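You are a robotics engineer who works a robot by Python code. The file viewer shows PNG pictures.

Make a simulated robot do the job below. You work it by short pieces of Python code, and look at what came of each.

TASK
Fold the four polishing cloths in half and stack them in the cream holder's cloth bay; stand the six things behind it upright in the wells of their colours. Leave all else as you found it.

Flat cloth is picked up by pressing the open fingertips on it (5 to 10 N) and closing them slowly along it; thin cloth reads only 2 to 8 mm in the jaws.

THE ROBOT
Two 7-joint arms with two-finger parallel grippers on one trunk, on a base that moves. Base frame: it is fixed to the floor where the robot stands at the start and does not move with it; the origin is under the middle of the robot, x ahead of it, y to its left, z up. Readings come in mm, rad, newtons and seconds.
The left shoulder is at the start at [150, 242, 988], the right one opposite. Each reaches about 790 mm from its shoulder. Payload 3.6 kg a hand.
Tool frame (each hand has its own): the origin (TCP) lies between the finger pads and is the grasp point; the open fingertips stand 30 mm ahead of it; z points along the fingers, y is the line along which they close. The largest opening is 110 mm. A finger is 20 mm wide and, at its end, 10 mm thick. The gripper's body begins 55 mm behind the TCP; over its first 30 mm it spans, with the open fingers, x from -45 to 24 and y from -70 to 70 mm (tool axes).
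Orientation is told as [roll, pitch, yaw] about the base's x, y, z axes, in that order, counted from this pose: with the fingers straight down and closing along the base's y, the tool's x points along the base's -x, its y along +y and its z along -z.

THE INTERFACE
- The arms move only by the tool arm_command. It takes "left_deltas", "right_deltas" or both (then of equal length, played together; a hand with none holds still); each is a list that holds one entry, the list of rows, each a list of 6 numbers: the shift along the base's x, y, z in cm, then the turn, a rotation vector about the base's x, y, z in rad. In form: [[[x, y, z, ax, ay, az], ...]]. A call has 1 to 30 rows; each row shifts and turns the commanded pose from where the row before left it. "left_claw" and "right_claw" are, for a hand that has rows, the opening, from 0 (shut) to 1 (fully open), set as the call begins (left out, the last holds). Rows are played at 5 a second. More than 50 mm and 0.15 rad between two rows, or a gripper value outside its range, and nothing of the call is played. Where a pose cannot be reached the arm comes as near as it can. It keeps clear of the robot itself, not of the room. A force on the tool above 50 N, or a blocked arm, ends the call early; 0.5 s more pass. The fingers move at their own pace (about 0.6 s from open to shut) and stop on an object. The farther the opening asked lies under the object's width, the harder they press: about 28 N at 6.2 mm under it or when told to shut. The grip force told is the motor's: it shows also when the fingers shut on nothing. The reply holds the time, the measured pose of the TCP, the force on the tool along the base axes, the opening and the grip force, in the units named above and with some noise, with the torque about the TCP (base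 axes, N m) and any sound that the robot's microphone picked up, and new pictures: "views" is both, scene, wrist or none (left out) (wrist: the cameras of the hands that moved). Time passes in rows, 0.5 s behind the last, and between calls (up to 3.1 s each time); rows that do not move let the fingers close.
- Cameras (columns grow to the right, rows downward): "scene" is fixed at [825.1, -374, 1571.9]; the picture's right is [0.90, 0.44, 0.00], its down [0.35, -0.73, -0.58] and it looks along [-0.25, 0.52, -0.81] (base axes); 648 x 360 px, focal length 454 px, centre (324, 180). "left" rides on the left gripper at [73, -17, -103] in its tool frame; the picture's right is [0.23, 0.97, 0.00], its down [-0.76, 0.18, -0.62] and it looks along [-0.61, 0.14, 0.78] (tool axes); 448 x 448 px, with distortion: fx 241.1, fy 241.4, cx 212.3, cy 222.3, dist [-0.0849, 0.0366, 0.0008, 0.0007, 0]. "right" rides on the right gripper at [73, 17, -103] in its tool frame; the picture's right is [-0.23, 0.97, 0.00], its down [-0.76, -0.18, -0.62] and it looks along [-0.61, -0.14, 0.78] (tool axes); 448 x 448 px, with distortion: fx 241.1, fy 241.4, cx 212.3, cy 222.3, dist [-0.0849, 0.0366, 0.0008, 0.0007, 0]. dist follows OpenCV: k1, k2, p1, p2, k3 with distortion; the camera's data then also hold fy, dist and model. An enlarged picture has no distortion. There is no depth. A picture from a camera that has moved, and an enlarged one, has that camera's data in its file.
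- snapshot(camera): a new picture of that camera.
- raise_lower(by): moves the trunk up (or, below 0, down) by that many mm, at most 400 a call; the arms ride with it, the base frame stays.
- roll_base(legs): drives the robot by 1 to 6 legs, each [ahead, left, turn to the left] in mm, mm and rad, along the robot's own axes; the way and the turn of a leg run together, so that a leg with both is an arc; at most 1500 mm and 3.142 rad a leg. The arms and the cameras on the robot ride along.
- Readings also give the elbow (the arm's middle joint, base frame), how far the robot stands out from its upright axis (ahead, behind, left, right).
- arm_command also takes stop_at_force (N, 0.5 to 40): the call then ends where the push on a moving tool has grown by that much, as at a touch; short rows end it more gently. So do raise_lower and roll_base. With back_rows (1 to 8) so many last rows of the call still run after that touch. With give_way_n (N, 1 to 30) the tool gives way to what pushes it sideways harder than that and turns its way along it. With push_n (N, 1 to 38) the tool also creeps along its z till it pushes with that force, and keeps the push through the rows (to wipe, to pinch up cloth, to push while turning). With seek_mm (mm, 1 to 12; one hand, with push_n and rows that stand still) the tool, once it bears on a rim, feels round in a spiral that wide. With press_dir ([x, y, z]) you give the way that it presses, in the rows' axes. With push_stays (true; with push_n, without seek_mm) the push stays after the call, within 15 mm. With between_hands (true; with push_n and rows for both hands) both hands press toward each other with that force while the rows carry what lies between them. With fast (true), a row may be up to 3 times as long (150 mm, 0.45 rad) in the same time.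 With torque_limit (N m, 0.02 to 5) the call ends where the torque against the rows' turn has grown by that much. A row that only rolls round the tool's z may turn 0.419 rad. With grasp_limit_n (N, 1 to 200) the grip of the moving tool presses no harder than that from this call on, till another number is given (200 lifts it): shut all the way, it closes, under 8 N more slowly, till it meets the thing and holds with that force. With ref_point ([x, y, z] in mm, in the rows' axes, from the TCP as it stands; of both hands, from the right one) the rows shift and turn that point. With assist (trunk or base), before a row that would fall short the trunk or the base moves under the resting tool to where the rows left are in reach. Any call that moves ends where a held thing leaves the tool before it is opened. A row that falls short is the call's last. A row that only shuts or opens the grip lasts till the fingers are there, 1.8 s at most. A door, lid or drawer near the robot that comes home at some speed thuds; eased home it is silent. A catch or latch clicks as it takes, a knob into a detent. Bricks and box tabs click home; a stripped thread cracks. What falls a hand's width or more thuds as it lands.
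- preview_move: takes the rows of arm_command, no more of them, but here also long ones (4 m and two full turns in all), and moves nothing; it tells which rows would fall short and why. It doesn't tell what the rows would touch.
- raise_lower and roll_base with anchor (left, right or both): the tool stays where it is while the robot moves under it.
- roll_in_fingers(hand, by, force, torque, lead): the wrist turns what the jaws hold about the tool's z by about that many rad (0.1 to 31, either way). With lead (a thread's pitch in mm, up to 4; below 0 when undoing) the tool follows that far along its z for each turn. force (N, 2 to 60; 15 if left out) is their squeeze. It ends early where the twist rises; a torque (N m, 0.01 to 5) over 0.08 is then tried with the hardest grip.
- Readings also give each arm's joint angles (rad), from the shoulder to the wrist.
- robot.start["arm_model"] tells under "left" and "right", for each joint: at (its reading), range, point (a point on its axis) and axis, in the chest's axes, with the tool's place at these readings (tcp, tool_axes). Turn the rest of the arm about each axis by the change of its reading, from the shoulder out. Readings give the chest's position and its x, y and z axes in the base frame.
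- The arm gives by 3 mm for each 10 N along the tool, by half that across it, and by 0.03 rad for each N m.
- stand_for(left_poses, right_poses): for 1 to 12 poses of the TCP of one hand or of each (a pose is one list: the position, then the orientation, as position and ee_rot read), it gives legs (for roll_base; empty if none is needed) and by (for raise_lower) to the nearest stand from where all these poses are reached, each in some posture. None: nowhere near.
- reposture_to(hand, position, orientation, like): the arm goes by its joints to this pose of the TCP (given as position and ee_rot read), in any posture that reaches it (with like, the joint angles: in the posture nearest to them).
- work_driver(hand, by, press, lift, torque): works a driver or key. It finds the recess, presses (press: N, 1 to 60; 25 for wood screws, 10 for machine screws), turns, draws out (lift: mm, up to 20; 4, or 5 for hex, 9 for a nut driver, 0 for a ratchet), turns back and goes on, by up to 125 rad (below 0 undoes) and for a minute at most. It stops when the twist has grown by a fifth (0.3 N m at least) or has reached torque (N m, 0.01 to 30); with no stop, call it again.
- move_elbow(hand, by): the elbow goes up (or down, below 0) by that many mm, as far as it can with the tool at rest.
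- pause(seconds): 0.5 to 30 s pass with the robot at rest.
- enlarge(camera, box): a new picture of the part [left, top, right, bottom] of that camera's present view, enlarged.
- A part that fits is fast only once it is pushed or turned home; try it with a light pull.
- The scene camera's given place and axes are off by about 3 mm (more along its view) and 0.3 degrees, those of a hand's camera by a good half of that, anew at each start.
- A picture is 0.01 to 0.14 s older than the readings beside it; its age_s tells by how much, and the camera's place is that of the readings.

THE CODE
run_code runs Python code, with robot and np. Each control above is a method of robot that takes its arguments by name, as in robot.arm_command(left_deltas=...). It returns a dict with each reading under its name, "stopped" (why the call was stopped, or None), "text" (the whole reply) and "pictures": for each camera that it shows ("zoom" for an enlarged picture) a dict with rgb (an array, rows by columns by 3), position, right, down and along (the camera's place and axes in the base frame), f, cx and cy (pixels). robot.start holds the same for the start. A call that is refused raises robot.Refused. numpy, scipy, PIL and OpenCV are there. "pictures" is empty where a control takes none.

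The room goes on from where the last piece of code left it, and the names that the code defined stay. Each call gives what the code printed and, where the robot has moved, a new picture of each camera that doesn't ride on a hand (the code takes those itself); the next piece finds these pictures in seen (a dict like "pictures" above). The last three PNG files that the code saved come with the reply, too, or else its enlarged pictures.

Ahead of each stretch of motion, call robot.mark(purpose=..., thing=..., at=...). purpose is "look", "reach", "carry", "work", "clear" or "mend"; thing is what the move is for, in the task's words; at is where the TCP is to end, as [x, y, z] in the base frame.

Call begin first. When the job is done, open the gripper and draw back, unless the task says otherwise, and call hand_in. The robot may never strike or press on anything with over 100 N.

Request:
begin()

```text
The code runs in /workdir/runs/start0.
time: 0.0
left_position: [469.4, 318.3, 983.7]
left_ee_rot: [-0.005, 0.005, 0.005]
left_force: [0.0, 0.0, 0.0]
left_moment: [0.0, 0.0, 0.0]
left_finger_gap: 109.9
left_gripper_force: 0.0
left_joint angles: [2.702, 1.133, -1.848, 1.984, 2.871, -2.293, 1.71]
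left_elbow: [271.0, 511.9, 1091.2]
right_position: [394.6, -123.6, 1059.8]
right_ee_rot: [0.007, -0.002, -0.005]
right_force: [0.0, 0.0, 0.0]
right_moment: [0.0, 0.0, 0.0]
right_finger_gap: 109.9
right_gripper_force: 0.1
right_joint angles: [2.613, 0.614, -1.388, 1.991, -1.648, 2.279, -2.436]
right_elbow: [360.1, -397.9, 1160.0]
trunk travel left (down, up): [-109.0, 654.0]
robot x, y, heading: [2.2, 0.1, 0.001]
stands out: [520.0, 270.0, 580.0, 460.0]
chest position: [132.6, 0.1, 995.5]
chest axes: [[0.9303, 0.0, -0.3669], [0.0, 1.0, -0.0001], [0.3669, 0.0001, 0.9303]]
at 0 s; pictures: scene
```

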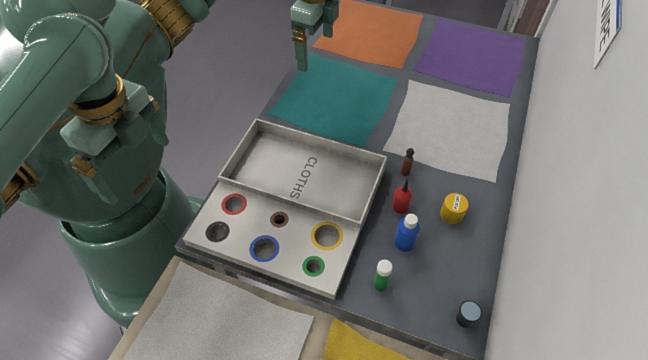

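```python
from PIL import Image
import json
def save(p,name,scale=1):
    im=Image.fromarray(np.asarray(p['rgb']).astype('uint8'))
    if scale!=1: im=im.resize((int(im.width*scale),int(im.height*scale)),Image.LANCZOS)
    im.save(name)
print({k:(v if k not in('pictures',) else None) for k,v in robot.start.items()})
s=robot.snapshot(camera='scene'); S0=s['pictures']['scene']
print({k:v for k,v in S0.items() if k!='rgb'})
l=robot.snapshot(camera='left'); L0=l['pictures']['left']; r=robot.snapshot(camera='right'); R0=r['pictures']['right']
print({k:v for k,v in L0.items() if k!='rgb'});print({k:v for k,v in R0.items() if k!='rgb'})
save(S0,'s0.png',2.5);save(L0,'l0.png',2);save(R0,'r0.png',2)
```

```text
{'stopped': None, 'text': 'time: 0.0\nleft_position: [469.4, 318.3, 983.7]\nleft_ee_rot: [-0.005, 0.005, 0.005]\nleft_force: [0.0, 0.0, 0.0]\nleft_moment: [0.0, 0.0, 0.0]\nleft_finger_gap: 109.9\nleft_gripper_force: 0.0\nleft_joint angles: [2.702, 1.133, -1.848, 1.984, 2.871, -2.293, 1.71]\nleft_elbow: [271.0, 511.9, 1091.2]\nright_position: [394.6, -123.6, 1059.8]\nright_ee_rot: [0.007, -0.002, -0.005]\nright_force: [0.0, 0.0, 0.0]\nright_moment: [0.0, 0.0, 0.0]\nright_finger_gap: 109.9\nright_gripper_force: 0.1\nright_joint angles: [2.613, 0.614, -1.388, 1.991, -1.648, 2.279, -2.436]\nright_elbow: [360.1, -397.9, 1160.0]\ntrunk travel left (down, up): [-109.0, 654.0]\nrobot x, y, heading: [2.2, 0.1, 0.001]\nstands out: [520.0, 270.0, 580.0, 460.0]\nchest position: [132.6, 0.1, 995.5]\nchest axes: [[0.9303, 0.0, -0.3669], [0.0, 1.0, -0.0001], [0.3669, 0.0001, 0.9303]]', 'time': 0.0, 'left_position': [469.4, 318.3, 983.7], 'left_ee_rot': [-0.005, 0.005, 0.005], 'left_force': [0.0, 0.0, 0.0], 'left_moment': [0.0, 0.0, 0.0], 'left_finger_gap': 109.9, 'left_gripper_force': 0.0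, 'left_joint angles': [2.702, 1.133, -1.848, 1.984, 2.871, -2.293, 1.71], 'left_elbow': [271.0, 511.9, 1091.2], 'right_position': [394.6, -123.6, 1059.8], 'right_ee_rot': [0.007, -0.002, -0.005], 'right_force': [0.0, 0.0, 0.0], 'right_moment': [0.0, 0.0, 0.0], 'right_finger_gap': 109.9, 'right_gripper_force': 0.1, 'right_joint angles': [2.613, 0.614, -1.388, 1.991, -1.648, 2.279, -2.436], 'right_elbow': [360.1, -397.9, 1160.0], 'trunk travel left (down, up)': [-109.0, 654.0], 'robot x, y, heading': [2.2, 0.1, 0.001], 'stands out': [520.0, 270.0, 580.0, 460.0], 'chest position': [132.6, 0.1, 995.5], 'chest axes': [[0.9303, 0.0, -0.3669], [0.0, 1.0, -0.0001], [0.3669, 0.0001, 0.9303]], 'pictures': None, 'arm_model': {'left': {'at': [2.7016, 1.13202, -1.84813, 1.98496, 2.87037, -2.29371, 1.7106], 'range': [[-1.15192, 2.96706], [-0.40143, 2.56563], [-2.56563, 2.56563], [0.03491, 2.51327], [-2.86234, 2.86234], [-2.86234, 2.86234], [-3.00197, 3.00197]], 'point': [[19.2, 173.6, 0.1], [19.2, 241.6, 0.1], [36.1, 326.3, 36.1], [93.6, 512.1, 139.7], [151.1, 463.4, 200.2], [247.7, 318.8, 290.3], [267.7, 318.6, 239.1]], 'axis': [[0.0, -1.0, -0.0001], [-0.9051, -0.0001, 0.4253], [-0.1807, -0.9052, -0.3846], [0.7651, 0.1164, -0.6333], [-0.4931, 0.7384, -0.46], [-0.981, 0.1182, 0.154], [-0.363, 0.005, 0.9318]], 'slides': [False, False, False, False, False, False, False], 'tcp': [316.7, 317.9, 113.3], 'tool_axes': [[-0.9318, -0.0058, -0.363], [-0.0036, 1.0, -0.0068], [0.363, -0.005, -0.9318]]}, 'right': {'at': [2.61276, 0.6147, -1.38701, 1.99194, -1.64759, 2.27923, -2.43665], 'range': [[-1.15192, 2.96706], [-0.40143, 2.56563], [-2.56563, 2.56563], [0.03491, 2.51327], [-2.86234, 2.86234], [-2.86234, 2.86234], [-3.00197, 3.00197]], 'point': [[19.2, -173.8, 0.1], [19.2, -241.8, 0.1], [57.8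, -295.8, 66.1], [151.4, -398.3, 237.2], [159.2, -314.8, 285.2], [149.0, -125.1, 332.8], [169.4, -124.7, 281.7]], 'axis': [[0.0, -1.0, -0.0001], [0.8637, 0.0001, -0.504], [0.4117, -0.5768, 0.7055], [-0.9023, -0.1494, 0.4044], [-0.0516, 0.9687, 0.2427], [-0.3355, 0.6655, -0.6667], [0.3698, 0.0071, -0.9291]], 'slides': [False, False, False, False, False, False, False], 'tcp': [219.3, -123.8, 156.3], 'tool_axes': [[-0.9291, 0.0044, -0.3697], [0.0015, 1.0, 0.0083], [0.3698, 0.0071, -0.9291]]}}}
{'position': array([ 825.1, -374. , 1571.9]), 'right': array([0.9003, 0.4352, 0.    ]), 'down': array([ 0.3546, -0.7334, -0.58  ]), 'along': array([-0.2524,  0.5222, -0.8146]), 'f': 453.5, 'cx': 324.0, 'cy': 180.0, 'age_s': 0.049}
{'position': array([ 397. ,  300.3, 1088.9]), 'right': array([-0.2325,  0.9726, -0.0038]), 'down': array([0.7631, 0.1848, 0.6192]), 'along': array([ 0.603 ,  0.141 , -0.7852]), 'f': 241.1, 'cx': 212.3, 'cy': 222.3, 'fy': 241.4, 'dist': array([-0.0849,  0.0366,  0.0008,  0.0007,  0.    ]), 'model': 'radial', 'age_s': 0.049}
{'position': array([ 322.3, -107.6, 1163.1]), 'right': array([0.2317, 0.9727, 0.0079]), 'down': array([ 0.7588, -0.1859,  0.6243]), 'along': array([ 0.6087, -0.1386, -0.7812]), 'f': 241.1, 'cx': 212.3, 'cy': 222.3, 'fy': 241.4, 'dist': array([-0.0849,  0.0366,  0.0008,  0.0007,  0.    ]), 'model': 'radial', 'age_s': 0.05}
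at 0 s; pictures: s0.png, l0.png, r0.png
```

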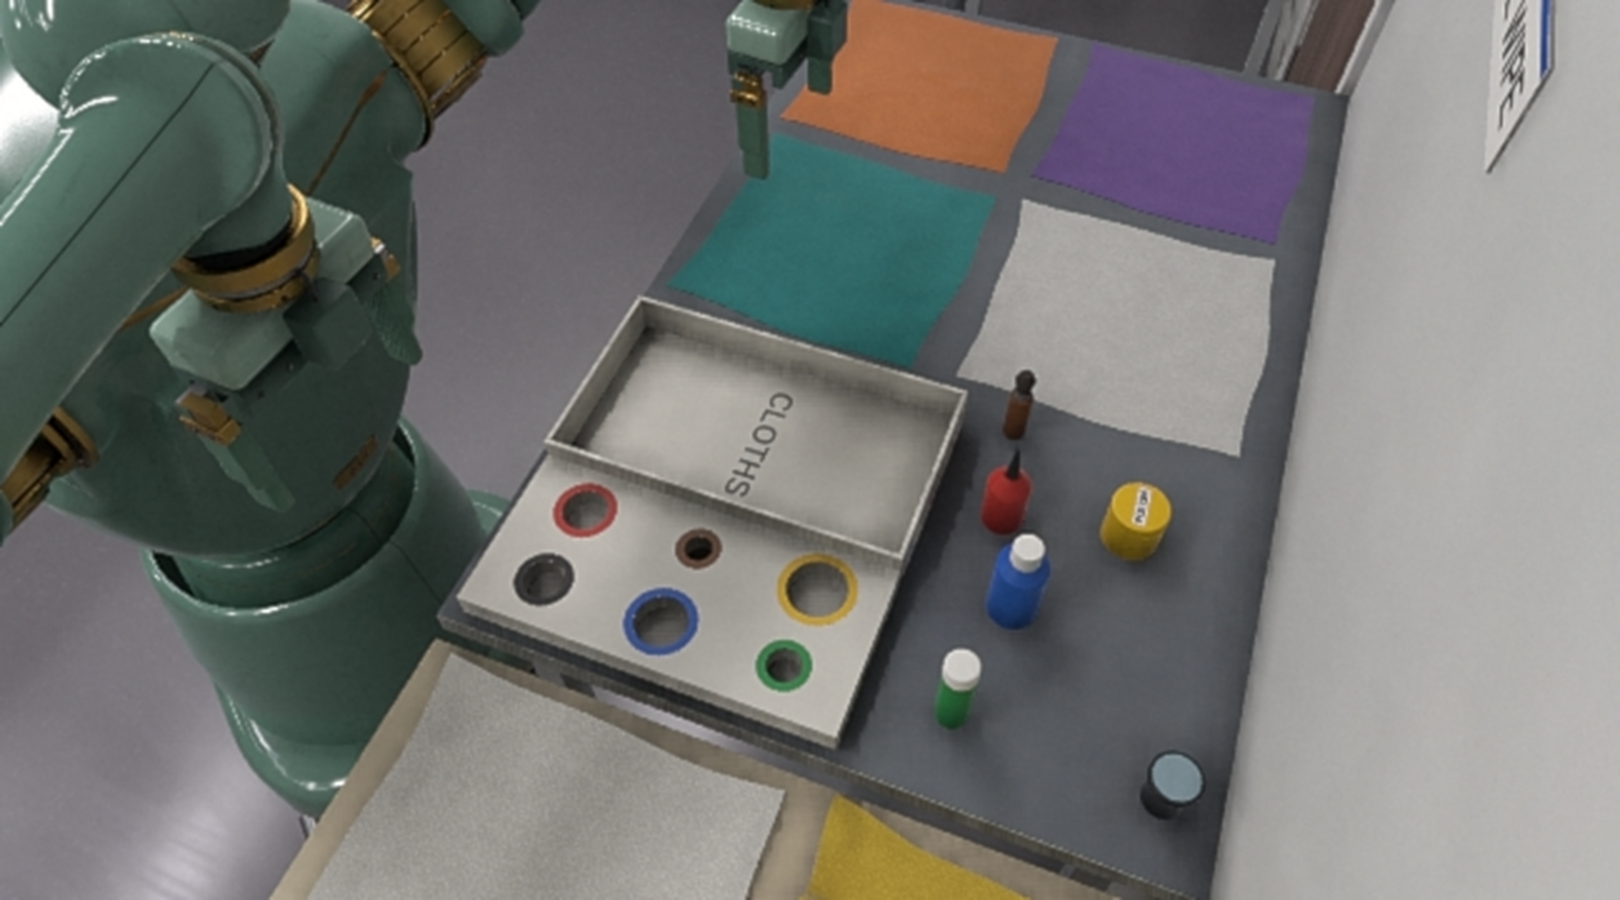

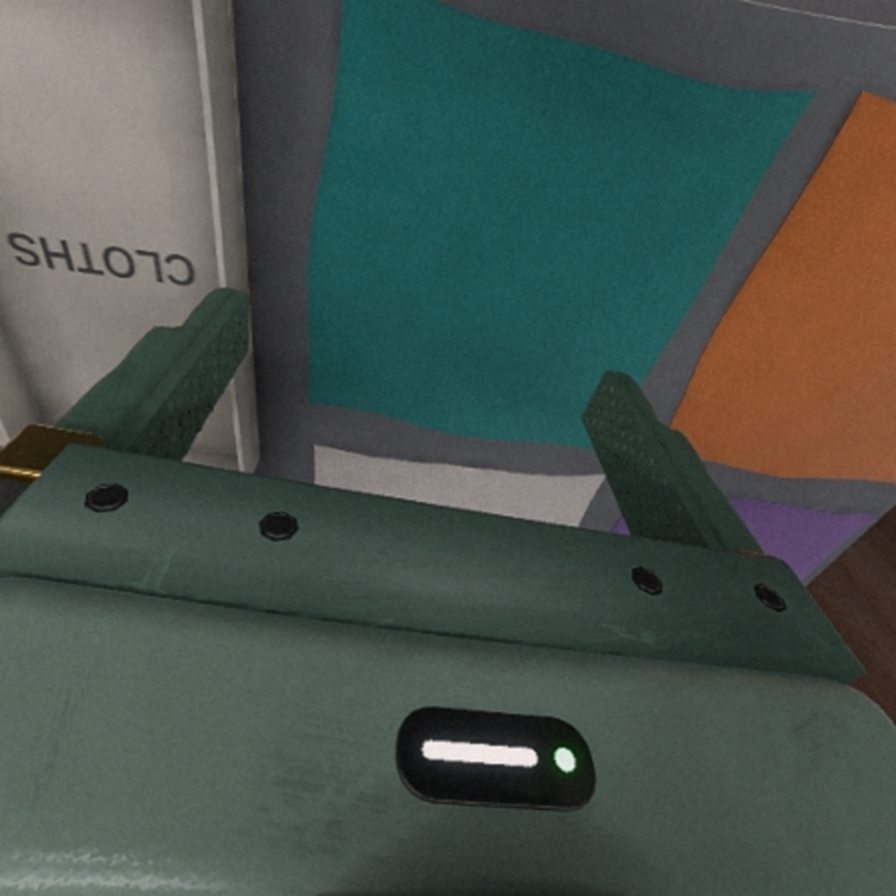

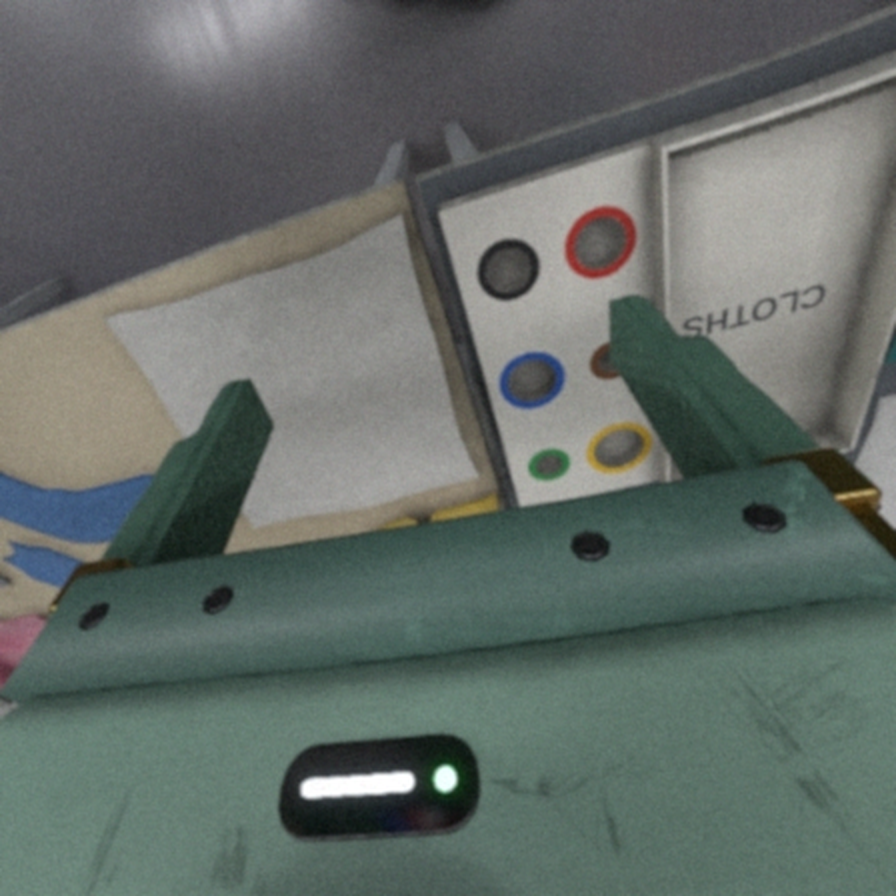

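```python
Z={}
def zoom(cam,box,name):
    r=robot.enlarge(camera=cam,box=box); p=r['pictures']['zoom']; Z[name]=p; save(p,name+'.png'); print(name,p['rgb'].shape,{k:v for k,v in p.items() if k!='rgb'}); return p
zoom('scene',[250,0,550,190],'z_cl');zoom('scene',[165,105,405,305],'z_hold');zoom('scene',[355,135,505,335],'z_obj')
```

```text
z_cl (360, 648, 3) {'position': array([ 825.1, -374. , 1571.9]), 'right': array([0.9003, 0.4352, 0.    ]), 'down': array([ 0.3546, -0.7334, -0.58  ]), 'along': array([-0.2524,  0.5222, -0.8146]), 'f': 859.2, 'cx': 180.0, 'cy': 341.1, 'age_s': 0.049}
z_hold (360, 648, 3) {'position': array([ 825.1, -374. , 1571.9]), 'right': array([0.9003, 0.4352, 0.    ]), 'down': array([ 0.3546, -0.7334, -0.58  ]), 'along': array([-0.2524,  0.5222, -0.8146]), 'f': 816.2, 'cx': 394.2, 'cy': 135.0, 'age_s': 0.049}
z_obj (360, 648, 3) {'position': array([ 825.1, -374. , 1571.9]), 'right': array([0.9003, 0.4352, 0.    ]), 'down': array([ 0.3546, -0.7334, -0.58  ]), 'along': array([-0.2524,  0.5222, -0.8146]), 'f': 816.2, 'cx': 133.2, 'cy': 81.0, 'age_s': 0.049}
at 0 s; pictures: z_cl.png, z_hold.png, z_obj.png
```

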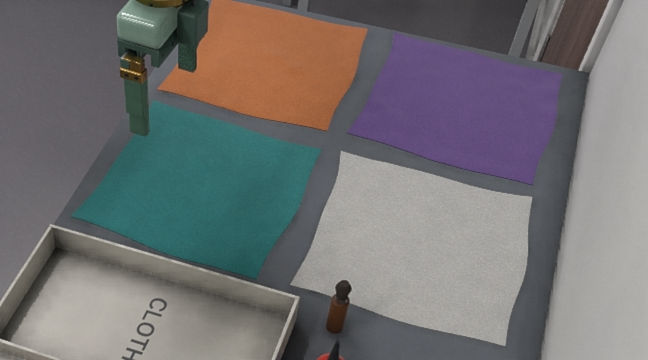

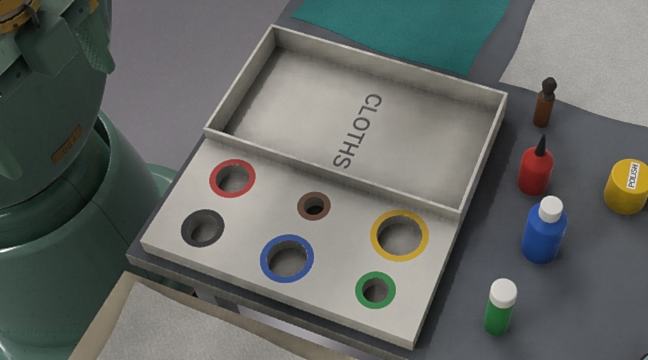

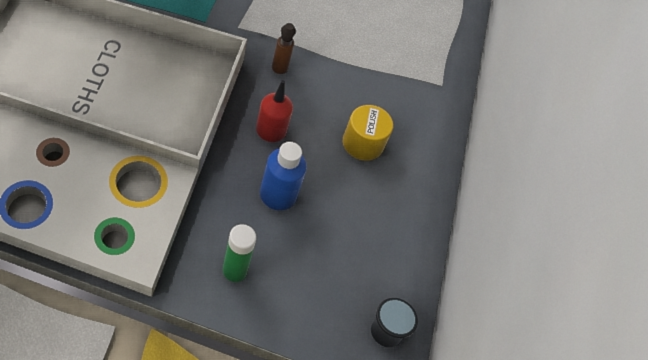

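```python
import cv2
np.set_printoptions(precision=1,suppress=True,linewidth=160)
def ray(p,u,v):
    if p.get('dist') is not None and np.any(np.asarray(p['dist'])!=0):
        K=np.array([[p['f'],0,p['cx']],[0,p.get('fy',p['f']),p['cy']],[0,0,1]])
        x,y=cv2.undistortPointsIter(np.array([[[u,v]]],float),K,np.asarray(p['dist'],float),None,None,(3,100,1e-9))[0,0]
    else: x,y=(u-p['cx'])/p['f'],(v-p['cy'])/p['f']
    d=np.asarray(p['right'])*x+np.asarray(p['down'])*y+np.asarray(p['along']); return np.asarray(p['position'],float),d/np.linalg.norm(d)
def onz(p,u,v,z):
    o,d=ray(p,u,v); return o+d*(z-o[2])/d[2]
def tri(*obs):
    A=np.zeros((3,3));b=np.zeros(3);rs=[ray(*o) for o in obs]
    for o,d in rs:
        M=np.eye(3)-np.outer(d,d);A+=M;b+=M@o
    X=np.linalg.solve(A,b)
    return X,np.array([np.linalg.norm(np.cross(X-o,d)) for o,d in rs])
def proj(p,X):
    X=np.atleast_2d(np.asarray(X,float))-np.asarray(p['position'])
    x=X@np.asarray(p['right']);y=X@np.asarray(p['down']);z=X@np.asarray(p['along']);x=x/z;y=y/z
    if p.get('dist') is not None:
        k1,k2,p1,p2,k3=p['dist'];r2=x*x+y*y;c=1+k1*r2+k2*r2*r2
        x,y=x*c+2*p1*x*y+p2*(r2+2*x*x),y*c+p1*(r2+2*y*y)+2*p2*x*y
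    return np.stack([p['f']*x+p['cx'],p.get('fy',p['f'])*y+p['cy']],1)
zc=Z['z_cl'];zh=Z['z_hold'];zo=Z['z_obj']
print('teal far-left corner',tri((zc,320,149),(L0,592/2,449/2)))
print('teal near-left',tri((zc,152,102),(L0,815/2,92/2)))
print('orange near right',tri((zc,159,91),(L0,863/2,92/2)))
print('white near-right',tri((zc,291,284),(L0,314/2,445/2)))
print('white near-left',tri((zc,341,152),(L0,605/2,475/2)))
print('teal far right',tri((zc,258,277),(L0,309/2,403/2)))
for n,a,b in [('red',(232,178),(601,241)),('black',(202,228),(508,269)),('blue',(287,258),(531,380)),('green',(375,290),(549,464)),('yellow',(399.5,235.5),(619,447)),('hc',(141,243),(440,211)),('baycorner',(204,130),(662,148))]:
    print(n,tri((zh,*a),(R0,b[0]/2,b[1]/2)))
print('bay far left',tri((zh,507,93),(L0,243/2,468/2)))
```

```text
teal far-left corner (array([610.2, 496.8, 778.8]), array([4.2, 4.2]))
teal near-left (array([348.6, 518.9, 753.3]), array([0.5, 0.5]))
orange near right (array([342.6, 551. , 747.3]), array([0.7, 0.7]))
white near-right (array([660.7, 268. , 775.9]), array([1.3, 1.3]))
white near-left (array([636.5, 521. , 770. ]), array([1.3, 1.3]))
teal far right (array([620.5, 260.5, 775.5]), array([2., 2.]))
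red (array([448.2,  -6.2, 799.7]), array([4.6, 4.6]))
black (array([453.9, -75.1, 799.2]), array([3.9, 3.9]))
blue (array([554.6, -67.9, 801.4]), array([3.2, 3.2]))
green (array([654.2, -60.5, 803.3]), array([3.6, 3.6]))
yellow (array([649.1,   7.9, 802.7]), array([4.1, 4.1]))
hc (array([ 402.8, -116.5,  792.7]), array([4.1, 4.1]))
baycorner (array([392.1,  27.9, 816.5]), array([5.2, 5.2]))
bay far left (array([678.1, 222.2, 807.1]), array([8.2, 8.2]))
at 0 s; pictures: none, as the robot has not moved
```

```python
zoom('left',[0,0,448,260],'zl0');zoom('right',[160,40,448,270],'zr0');zoom('scene',[255,0,435,100],'z_or')
for n in ['zl0','zr0','z_or']: save(Z[n],n+'.png',2)
```

```text
zl0 (448, 448, 3) {'position': array([ 397. ,  300.3, 1088.9]), 'right': array([-0.2,  1. , -0. ]), 'down': array([0.8, 0.2, 0.6]), 'along': array([ 0.6,  0.1, -0.8]), 'f': 229.2, 'cx': 212.6, 'cy': 237.9, 'age_s': 0.049}
zr0 (448, 448, 3) {'position': array([ 322.3, -107.6, 1163.1]), 'right': array([0.2, 1. , 0. ]), 'down': array([ 0.8, -0.2,  0.6]), 'along': array([ 0.6, -0.1, -0.8]), 'f': 357.4, 'cx': 81.0, 'cy': 328.4, 'age_s': 0.05}
z_or (360, 648, 3) {'position': array([ 825.1, -374. , 1571.9]), 'right': array([0.9, 0.4, 0. ]), 'down': array([ 0.4, -0.7, -0.6]), 'along': array([-0.3,  0.5, -0.8]), 'f': 1632.5, 'cx': 248.4, 'cy': 648.0, 'age_s': 0.049}
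at 0 s; pictures: zl0.png, zr0.png, z_or.png
```

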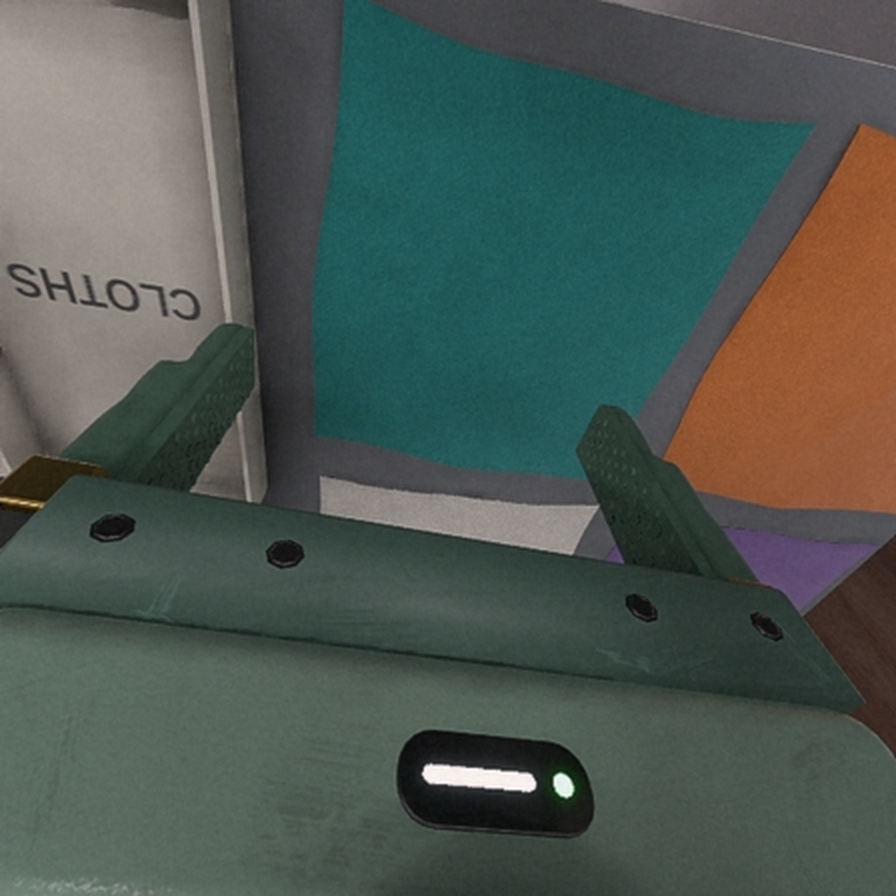

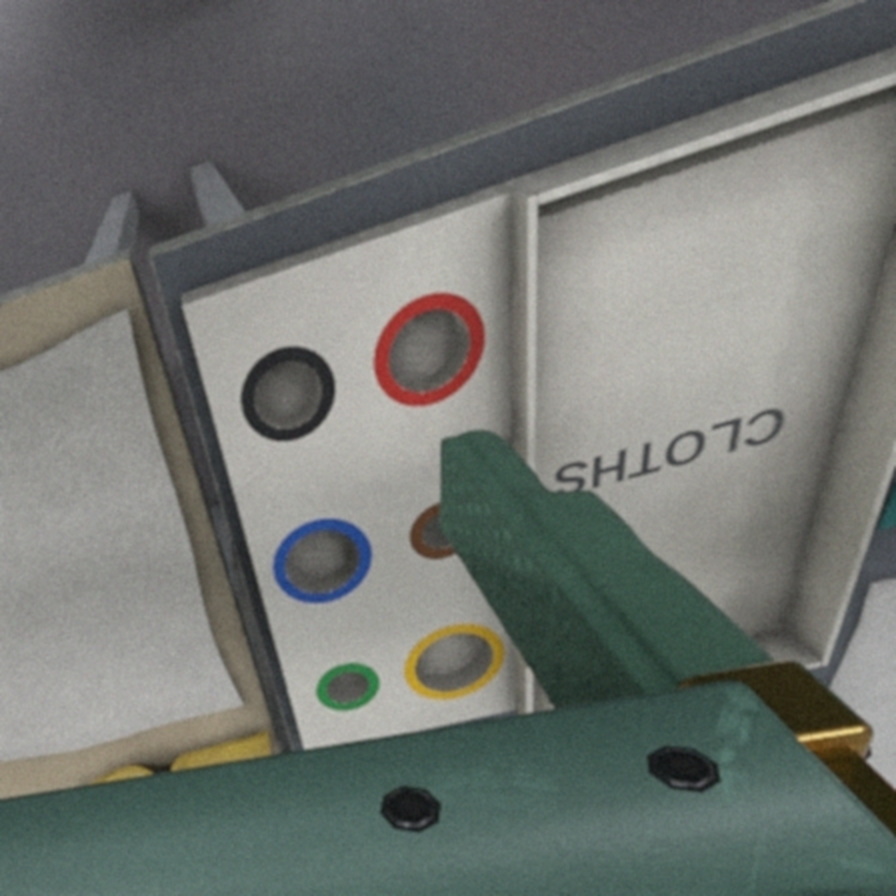

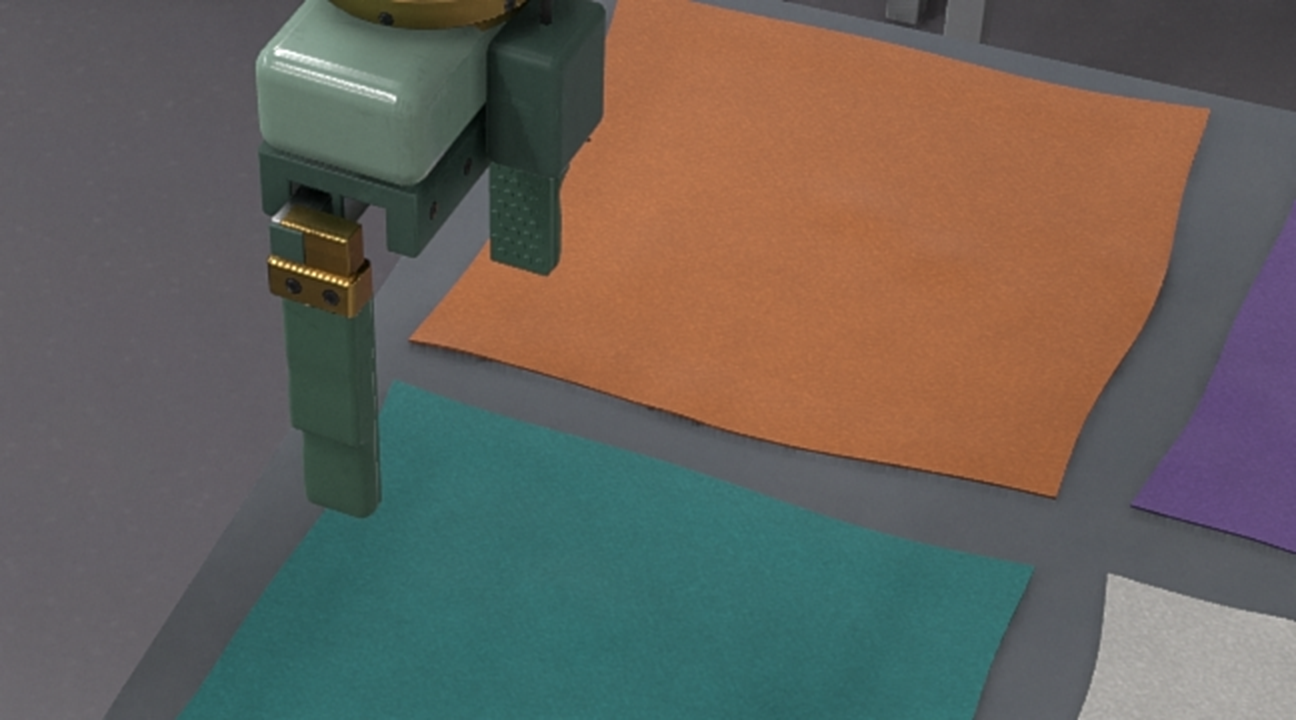

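```python
zl=Z['zl0'];zr=Z['zr0'];zor=Z['z_or']
h=lambda a,b:(a/2,b/2)
print('teal near-left',tri((zor,*h(397,380)),(zl,*h(815,125))))
print('orange near right',tri((zor,*h(410,341)),(zl,*h(861,124))))
print('white near-left',tri((zor,*h(1108,574)),(zl,*h(599,506))))
print('white near-right',tri((zc,291,284),(zl,*h(320,477))))
print('white near-right 3',tri((zc,291,284),(zl,*h(320,477)),(zr,*h(870,582))))
print('teal far right',tri((zc,258,277),(zl,*h(314,435))))
for n,a,b in [('red',(232,178),(429,349)),('black',(202,228),(288,393)),('blue',(287,258),(322,560)),('green',(375,290),(347,686)),('yellow',(399.5,235.5),(454,661)),('hc',(141,243),(184,302)),('baycorner',(204,130),(527,197)),('bayfl',(507,93),(826,665))]:
    print(n,tri((zh,*a),(zr,*h(*b))))
def ortho(p,z,xr=(280,1000),yr=(-200,880),s=1.0):
    # top view: up = +x, left = +y
    xs=np.arange(xr[1],xr[0],-1/s);ys=np.arange(yr[1],yr[0],-1/s)
    X,Y=np.meshgrid(xs,ys,indexing='ij');P=np.stack([X.ravel(),Y.ravel(),np.full(X.size,z)],1)
    uv=proj(p,P).reshape(X.shape+(2,)).astype('float32')-0.5
    im=cv2.remap(np.asarray(p['rgb']).astype('uint8'),uv[...,0],uv[...,1],cv2.INTER_CUBIC)
    return im
def grid(im,xr,yr,s,step=50):
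    im=im.copy();ov=im.copy()
    for x in range(int(np.ceil(xr[0]/step)*step),int(xr[1]),step):
        r=int((xr[1]-x)*s);cv2.line(ov,(0,r),(im.shape[1],r),(255,255,0),1)
    for y in range(int(np.ceil(yr[0]/step)*step),int(yr[1]),step):
        c=int((yr[1]-y)*s);cv2.line(ov,(c,0),(c,im.shape[0]),(255,255,0),1)
    im=cv2.addWeighted(im,.7,ov,.3,0)
    for x in range(int(np.ceil(xr[0]/step)*step),int(xr[1]),step): cv2.putText(im,str(x),(2,int((xr[1]-x)*s)-2),0,.4,(255,255,0),1)
    for y in range(int(np.ceil(yr[0]/step)*step),int(yr[1]),step): cv2.putText(im,str(y),(int((yr[1]-y)*s)+2,12),0,.4,(255,255,0),1)
    return im
def top(p,z,name,xr=(280,1000),yr=(-200,880),s=1.2,step=50):
    Image.fromarray(grid(ortho(p,z,xr,yr,s),xr,yr,s,step)).save(name)
top(S0,770,'top.png')
```

```text
teal near-left (array([350.6, 518.2, 757.2]), array([0.8, 0.8]))
orange near right (array([343.2, 545.1, 754.2]), array([0.2, 0.2]))
white near-left (array([636.1, 520.6, 771.9]), array([1.3, 1.3]))
white near-right (array([660.9, 268.2, 776.1]), array([0.9, 0.9]))
white near-right 3 (array([660.9, 268.6, 781.7]), array([3.3, 4.3, 6. ]))
teal far right (array([620.2, 260.2, 775.4]), array([2.5, 2.5]))
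red (array([448.5,  -6.6, 800.3]), array([4.5, 4.5]))
black (array([453.9, -74.9, 799.1]), array([4.1, 4.1]))
blue (array([554.6, -67.3, 801. ]), array([3.6, 3.6]))
green (array([654.2, -60.7, 803.6]), array([3.5, 3.5]))
yellow (array([649.2,   7.8, 803.2]), array([4.2, 4.2]))
hc (array([ 402.2, -116.6,  791.7]), array([3.7, 3.7]))
baycorner (array([391.7,  28. , 815.6]), array([4.9, 4.9]))
bayfl (array([685.1, 220.7, 826.6]), array([4.6, 4.6]))
at 0 s; pictures: top.png
```

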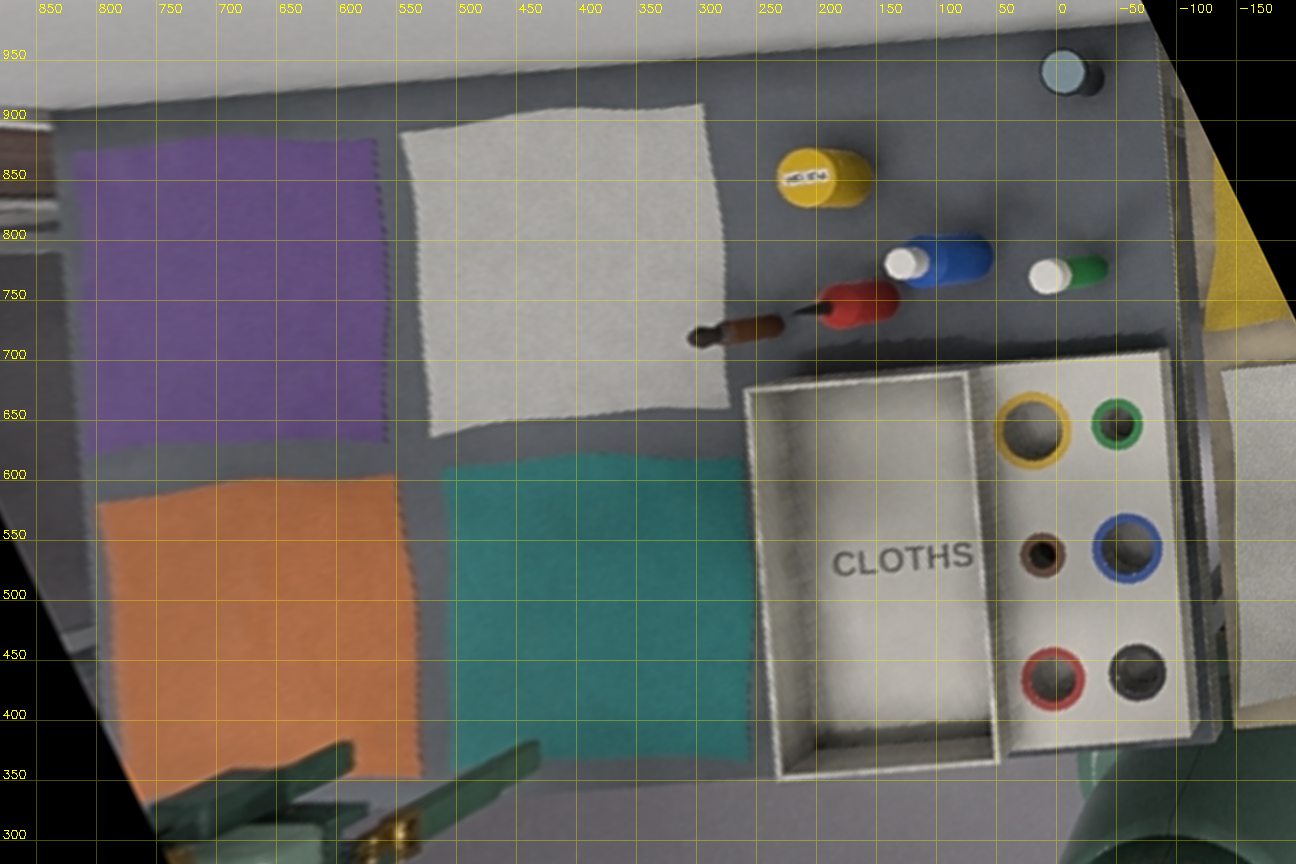

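```python
from scipy.spatial.transform import Rotation as Rot
R_0=np.diag([-1.,1,-1])
def Rm(rpy): return Rot.from_euler('xyz',rpy).as_matrix()@R_0
def tips(st,hand):
    p=np.array(st[hand+'_position']);R=Rm(st[hand+'_ee_rot']);g=st[hand+'_finger_gap']/2
    return np.array([p+R@np.array([sx*10,sy*(g+t),30]) for sy in(-1,1) for t in (0,10) for sx in(-1,1)])
def mark(p,pts,name,scale=2,col=(255,0,0)):
    im=np.array(Image.fromarray(np.asarray(p['rgb']).astype('uint8')).resize((int(p['rgb'].shape[1]*scale),int(p['rgb'].shape[0]*scale)),Image.LANCZOS))
    for u,v in proj(p,pts): cv2.circle(im,(int(u*scale),int(v*scale)),2,col,-1)
    Image.fromarray(im).save(name)
st=robot.start
zoom('scene',[280,30,350,80],'a');mark(Z['a'],tips(st,'left'),'a.png')
zoom('scene',[60,110,190,215],'b');mark(Z['b'],tips(st,'right'),'b.png')
mark(zl,tips(st,'left'),'c.png')
```

```text
a (360, 648, 3) {'position': array([ 825.1, -374. , 1571.9]), 'right': array([0.9, 0.4, 0. ]), 'down': array([ 0.4, -0.7, -0.6]), 'along': array([-0.3,  0.5, -0.8]), 'f': 3265.0, 'cx': 388.8, 'cy': 1080.0, 'age_s': 0.049}
b (360, 648, 3) {'position': array([ 825.1, -374. , 1571.9]), 'right': array([0.9, 0.4, 0. ]), 'down': array([ 0.4, -0.7, -0.6]), 'along': array([-0.3,  0.5, -0.8]), 'f': 1554.7, 'cx': 1006.3, 'cy': 240.0, 'age_s': 0.049}
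at 0 s; pictures: a.png, b.png, c.png
```

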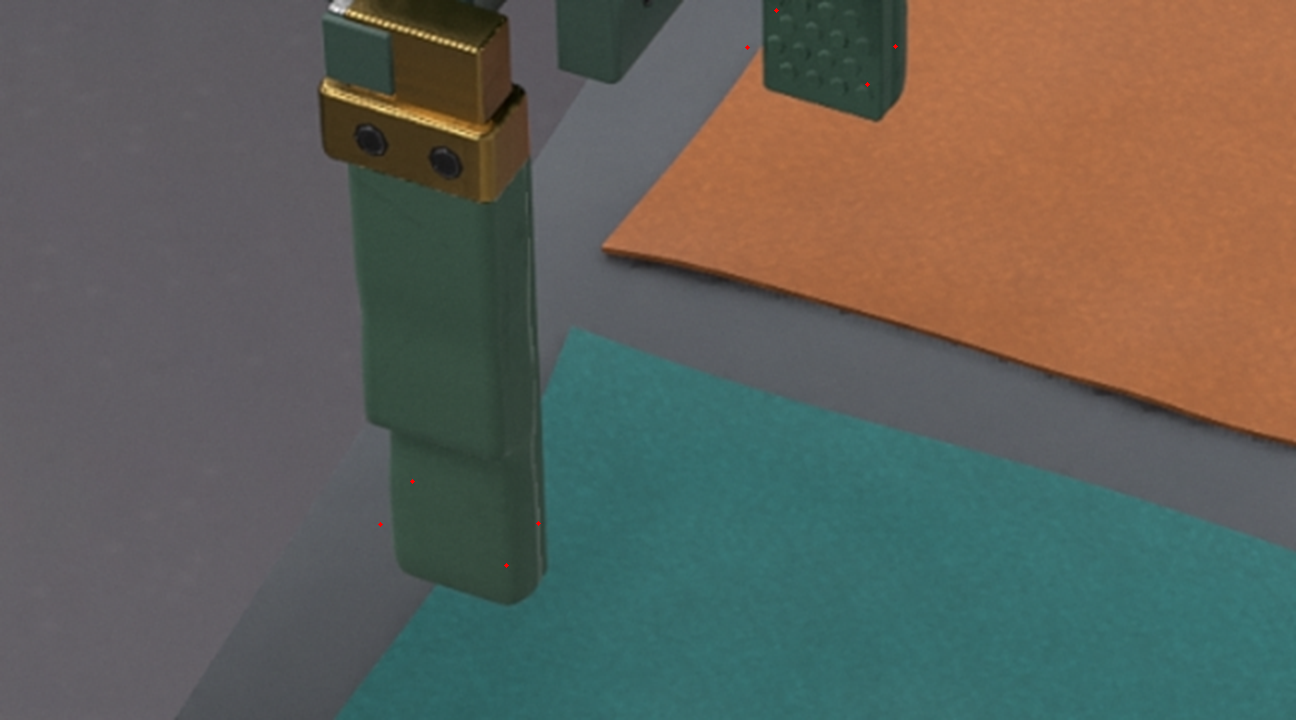

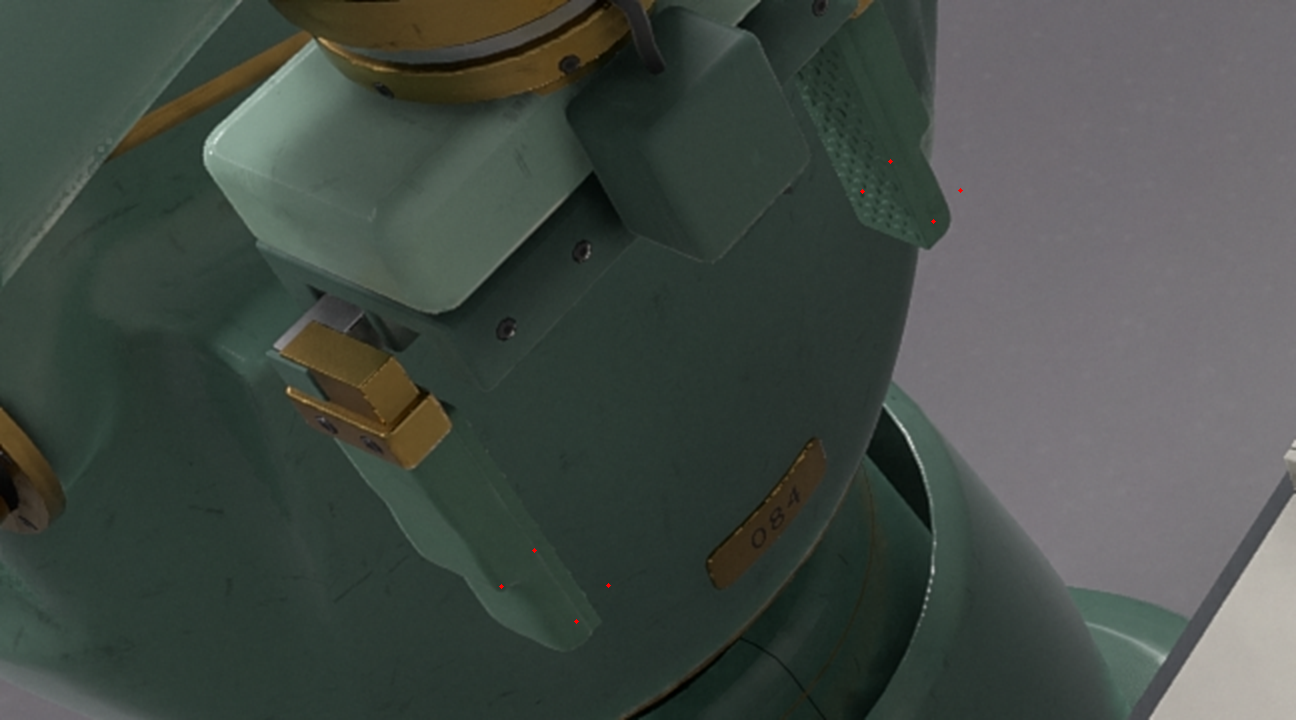

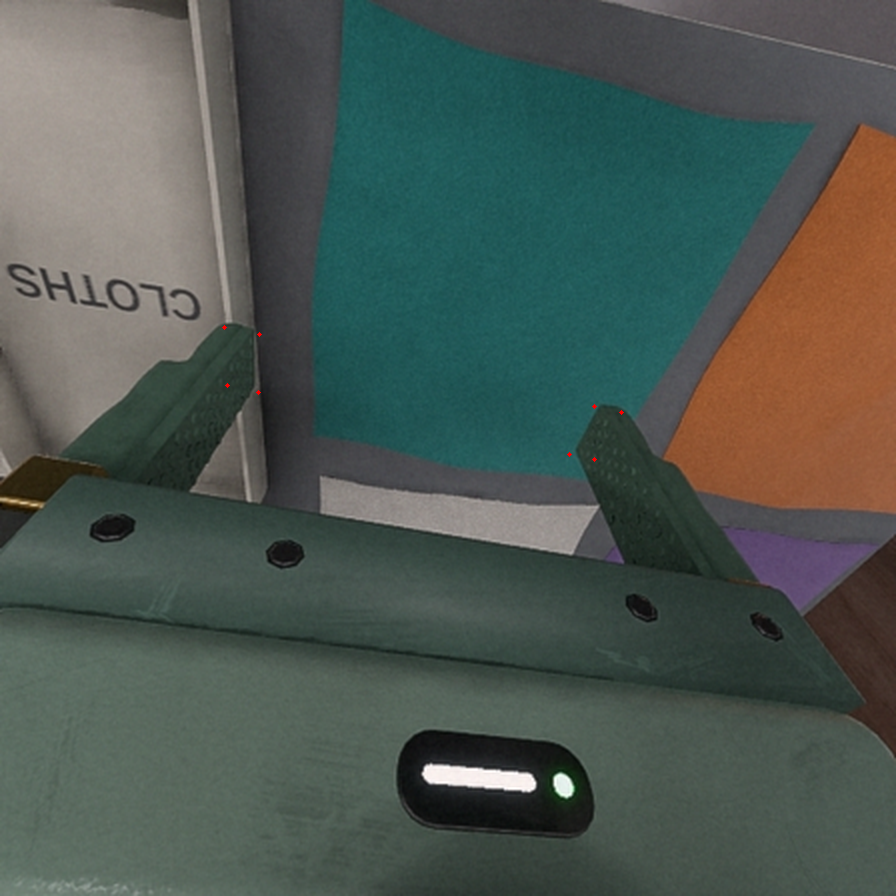

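```python
from scipy.optimize import least_squares
def adj(p,d):
    q=dict(p);Rr=Rot.from_rotvec(d[3:6]).as_matrix()
    q['position']=np.asarray(p['position'])+d[:3]
    for k in('right','down','along'): q[k]=Rr@np.asarray(p[k])
    return q
# features: (plane, [(cam,pic,u,v)])
F=[('t',[('s',zor,*h(397,380)),('l',zl,*h(815,125))]),
('t',[('s',zor,*h(410,341)),('l',zl,*h(861,124))]),
('t',[('s',zor,*h(1108,574)),('l',zl,*h(599,506))]),
('t',[('s',zc,291,284),('l',zl,*h(320,477)),('r',zr,*h(870,582))]),
('d',[('s',zh,232,178),('r',zr,*h(429,349))]),('d',[('s',zh,202,228),('r',zr,*h(288,393))]),('d',[('s',zh,287,258),('r',zr,*h(322,560))]),
('d',[('s',zh,375,290),('r',zr,*h(347,686))]),('d',[('s',zh,399.5,235.5),('r',zr,*h(454,661))]),
('r',[('s',zh,204,130),('r',zr,*h(527,197))]),('r',[('s',zh,507,93),('r',zr,*h(826,665)),('l',zl,*h(249,500))])]
TL=tips(st,'left');TR=tips(st,'right')
def tipc(hand,sy,sx): 
    p=np.array(st[hand+'_position']);R=Rm(st[hand+'_ee_rot']);return p+R@np.array([sx*9,sy*56,29.5])
fing=[(Z['a'],tipc('left',1,-1),h(880,121)),(Z['a'],tipc('left',1,1),h(765,90)),(Z['b'],tipc('right',1,-1),h(931,249)),(Z['b'],tipc('right',1,1),h(861,224))]
def res(x):
    D={'s':x[0:6],'l':x[6:12],'r':x[12:18]};zz={'t':x[18],'d':x[19],'r':x[20]};r=[]
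    r+=list(D['s']/np.array([3.5]*3+[.005]*3))
    for k in'lr': r+=list(D[k]/np.array([3]*3+[.006]*3))
    for i,(pl,obs) in enumerate(F):
        X=np.array([x[21+2*i],x[22+2*i],zz[pl]])
        for c,p,u,v in obs: r+=list((proj(adj(p,D[c]),X)[0]-(u,v))/1.0)
    for p,X,uv in fing: r+=list((proj(adj(p,D['s']),X)[0]-uv)/p['f']*850/3.5)
    return np.array(r)
x0=np.zeros(21+2*len(F));x0[18:21]=[770,800,820]
for i,(pl,obs) in enumerate(F): x0[21+2*i:23+2*i]=onz(*obs[0][1:],790)[:2]
sol=least_squares(res,x0,x_scale='jac');x=sol.x
np.set_printoptions(precision=3)
print(x[:18].reshape(3,6),x[18:21]);np.set_printoptions(precision=1);print(x[21:].reshape(-1,2));print(sol.fun)
cov=np.linalg.inv(sol.jac.T@sol.jac);print(np.sqrt(np.diag(cov))[18:25])
DS=x[:6].copy()
```

```text
[[-2.249  2.373 -0.22   0.003  0.005 -0.003]
 [ 5.255  2.638  2.139 -0.005 -0.007  0.008]
 [-1.392 -1.214 -2.624 -0.003  0.005  0.004]] [783.893 804.061 821.487]
[[359.5 501.4]
 [353.5 524.2]
 [633.8 515.5]
 [658.5 270. ]
 [443.6  -5.9]
 [448.8 -73.8]
 [548.6 -65.8]
 [648.  -58.6]
 [643.2   9.3]
 [387.5  27.7]
 [679.2 224.4]]
[-0.6  0.7 -0.1  0.7  1.1 -0.5  1.8  0.9  0.7 -0.9 -1.1  1.3 -0.5 -0.4 -0.9 -0.4  0.8  0.7  0.   0.3  0.2  0.  -0.1 -0.1 -0.1  0.1  0.3 -0.5 -0.9 -1.1  0.5
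  0.5 -0.2 -2.8  0.9  1.4  0.2  0.  -0.1 -0.2  0.3 -0.1 -0.3 -0.2 -0.2  0.   0.2  0.2  0.   0.1  0.1 -0.1 -0.1 -0.3 -0.1  0.3 -0.4 -0.5 -0.   0.3 -1.3  0.8
 -0.7 -2.2  1.   4.4 -0.4  0.2 -0.1  0.1  0.5 -0.2  1.  -0.3]
[3.3 3.  3.  2.5 3.9 2.6 4.1]
at 0 s; pictures: none, as the robot has not moved
```

```python
A=lambda p:adj(p,DS)
ZT=782.
def ony(p,u,v,y):
    o,d=ray(p,u,v);return o+d*(y-o[1])/d[1]
print('plate',ony(A(Z['b']),*h(765,512),0),'pedestal rim',ony(A(S0),415/2.5,480/2.5,0),'chest front',ony(A(S0),410/2.5,330/2.5,30))
print('base front floor',onz(A(S0),505/2.5,500/2.5,150),onz(A(S0),300/2.5,815/2.5,150), onz(R0,230,3,150),onz(R0,230,3,300))
CL={'teal':[(zor,*h(397,380)),(zor,*h(1033,566)),(zc,258,277),(zc,71,216)],
'orange':[(zor,*h(410,341)),(zor,*h(1056,497)),(zor,*h(1210,109))],
'white':[(zc,341,152),(zc,532,197),(zc,506,345),(zc,291,284)],
'purple':[(zc,393,33),(zc,562,73),(zc,533,184),(zc,349,133)]}
for k,v in CL.items():
    P=np.array([onz(A(p),u,w,ZT+1)[:2] for p,u,w in v]);print(k,P.tolist() and P.round(0).tolist(),np.linalg.norm(P-np.roll(P,1,0),axis=1),P.mean(0))
zoom('scene',[210,110,310,190],'a');zoom('scene',[320,140,400,230],'b')
save(Z['a'],'a.png',2);save(Z['b'],'b.png',2)
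top(A(zc),ZT+1,'top.png',xr=(300,960),yr=(220,860),s=1.5)
```

```text
plate [160.9   0.  690.9] pedestal rim [237.2   0.  708.2] chest front [278.6  30.  904.3]
base front floor [  2.8 268.9 150. ] [  41.9 -236.2  150. ] [249.7 -24.2 150. ] [260.5 -36.5 300. ]
teal [[359.0, 503.0], [608.0, 508.0], [618.0, 264.0], [366.0, 256.0]] [247.3 249.5 244.3 252.2] [487.8 382.8]
orange [[353.0, 525.0], [603.0, 547.0], [579.0, 794.0]] [351.  250.9 248.5] [511.7 621.8]
white [[634.0, 514.0], [884.0, 539.0], [908.0, 292.0], [657.0, 271.0]] [244.2 250.8 248.2 251.6] [771.  404.3]
purple [[617.0, 800.0], [868.0, 812.0], [880.0, 564.0], [632.0, 555.0]] [245.2 251.5 248.6 248.6] [749.3 682.7]
a (360, 648, 3) {'position': array([ 825.1, -374. , 1571.9]), 'right': array([0.9, 0.4, 0. ]), 'down': array([ 0.4, -0.7, -0.6]), 'along': array([-0.3,  0.5, -0.8]), 'f': 2040.6, 'cx': 612.0, 'cy': 315.0, 'age_s': 0.049}
b (360, 648, 3) {'position': array([ 825.1, -374. , 1571.9]), 'right': array([0.9, 0.4, 0. ]), 'down': array([ 0.4, -0.7, -0.6]), 'along': array([-0.3,  0.5, -0.8]), 'f': 1813.9, 'cx': 180.0, 'cy': 160.0, 'age_s': 0.049}
at 0 s; pictures: a.png, b.png, top.png
```

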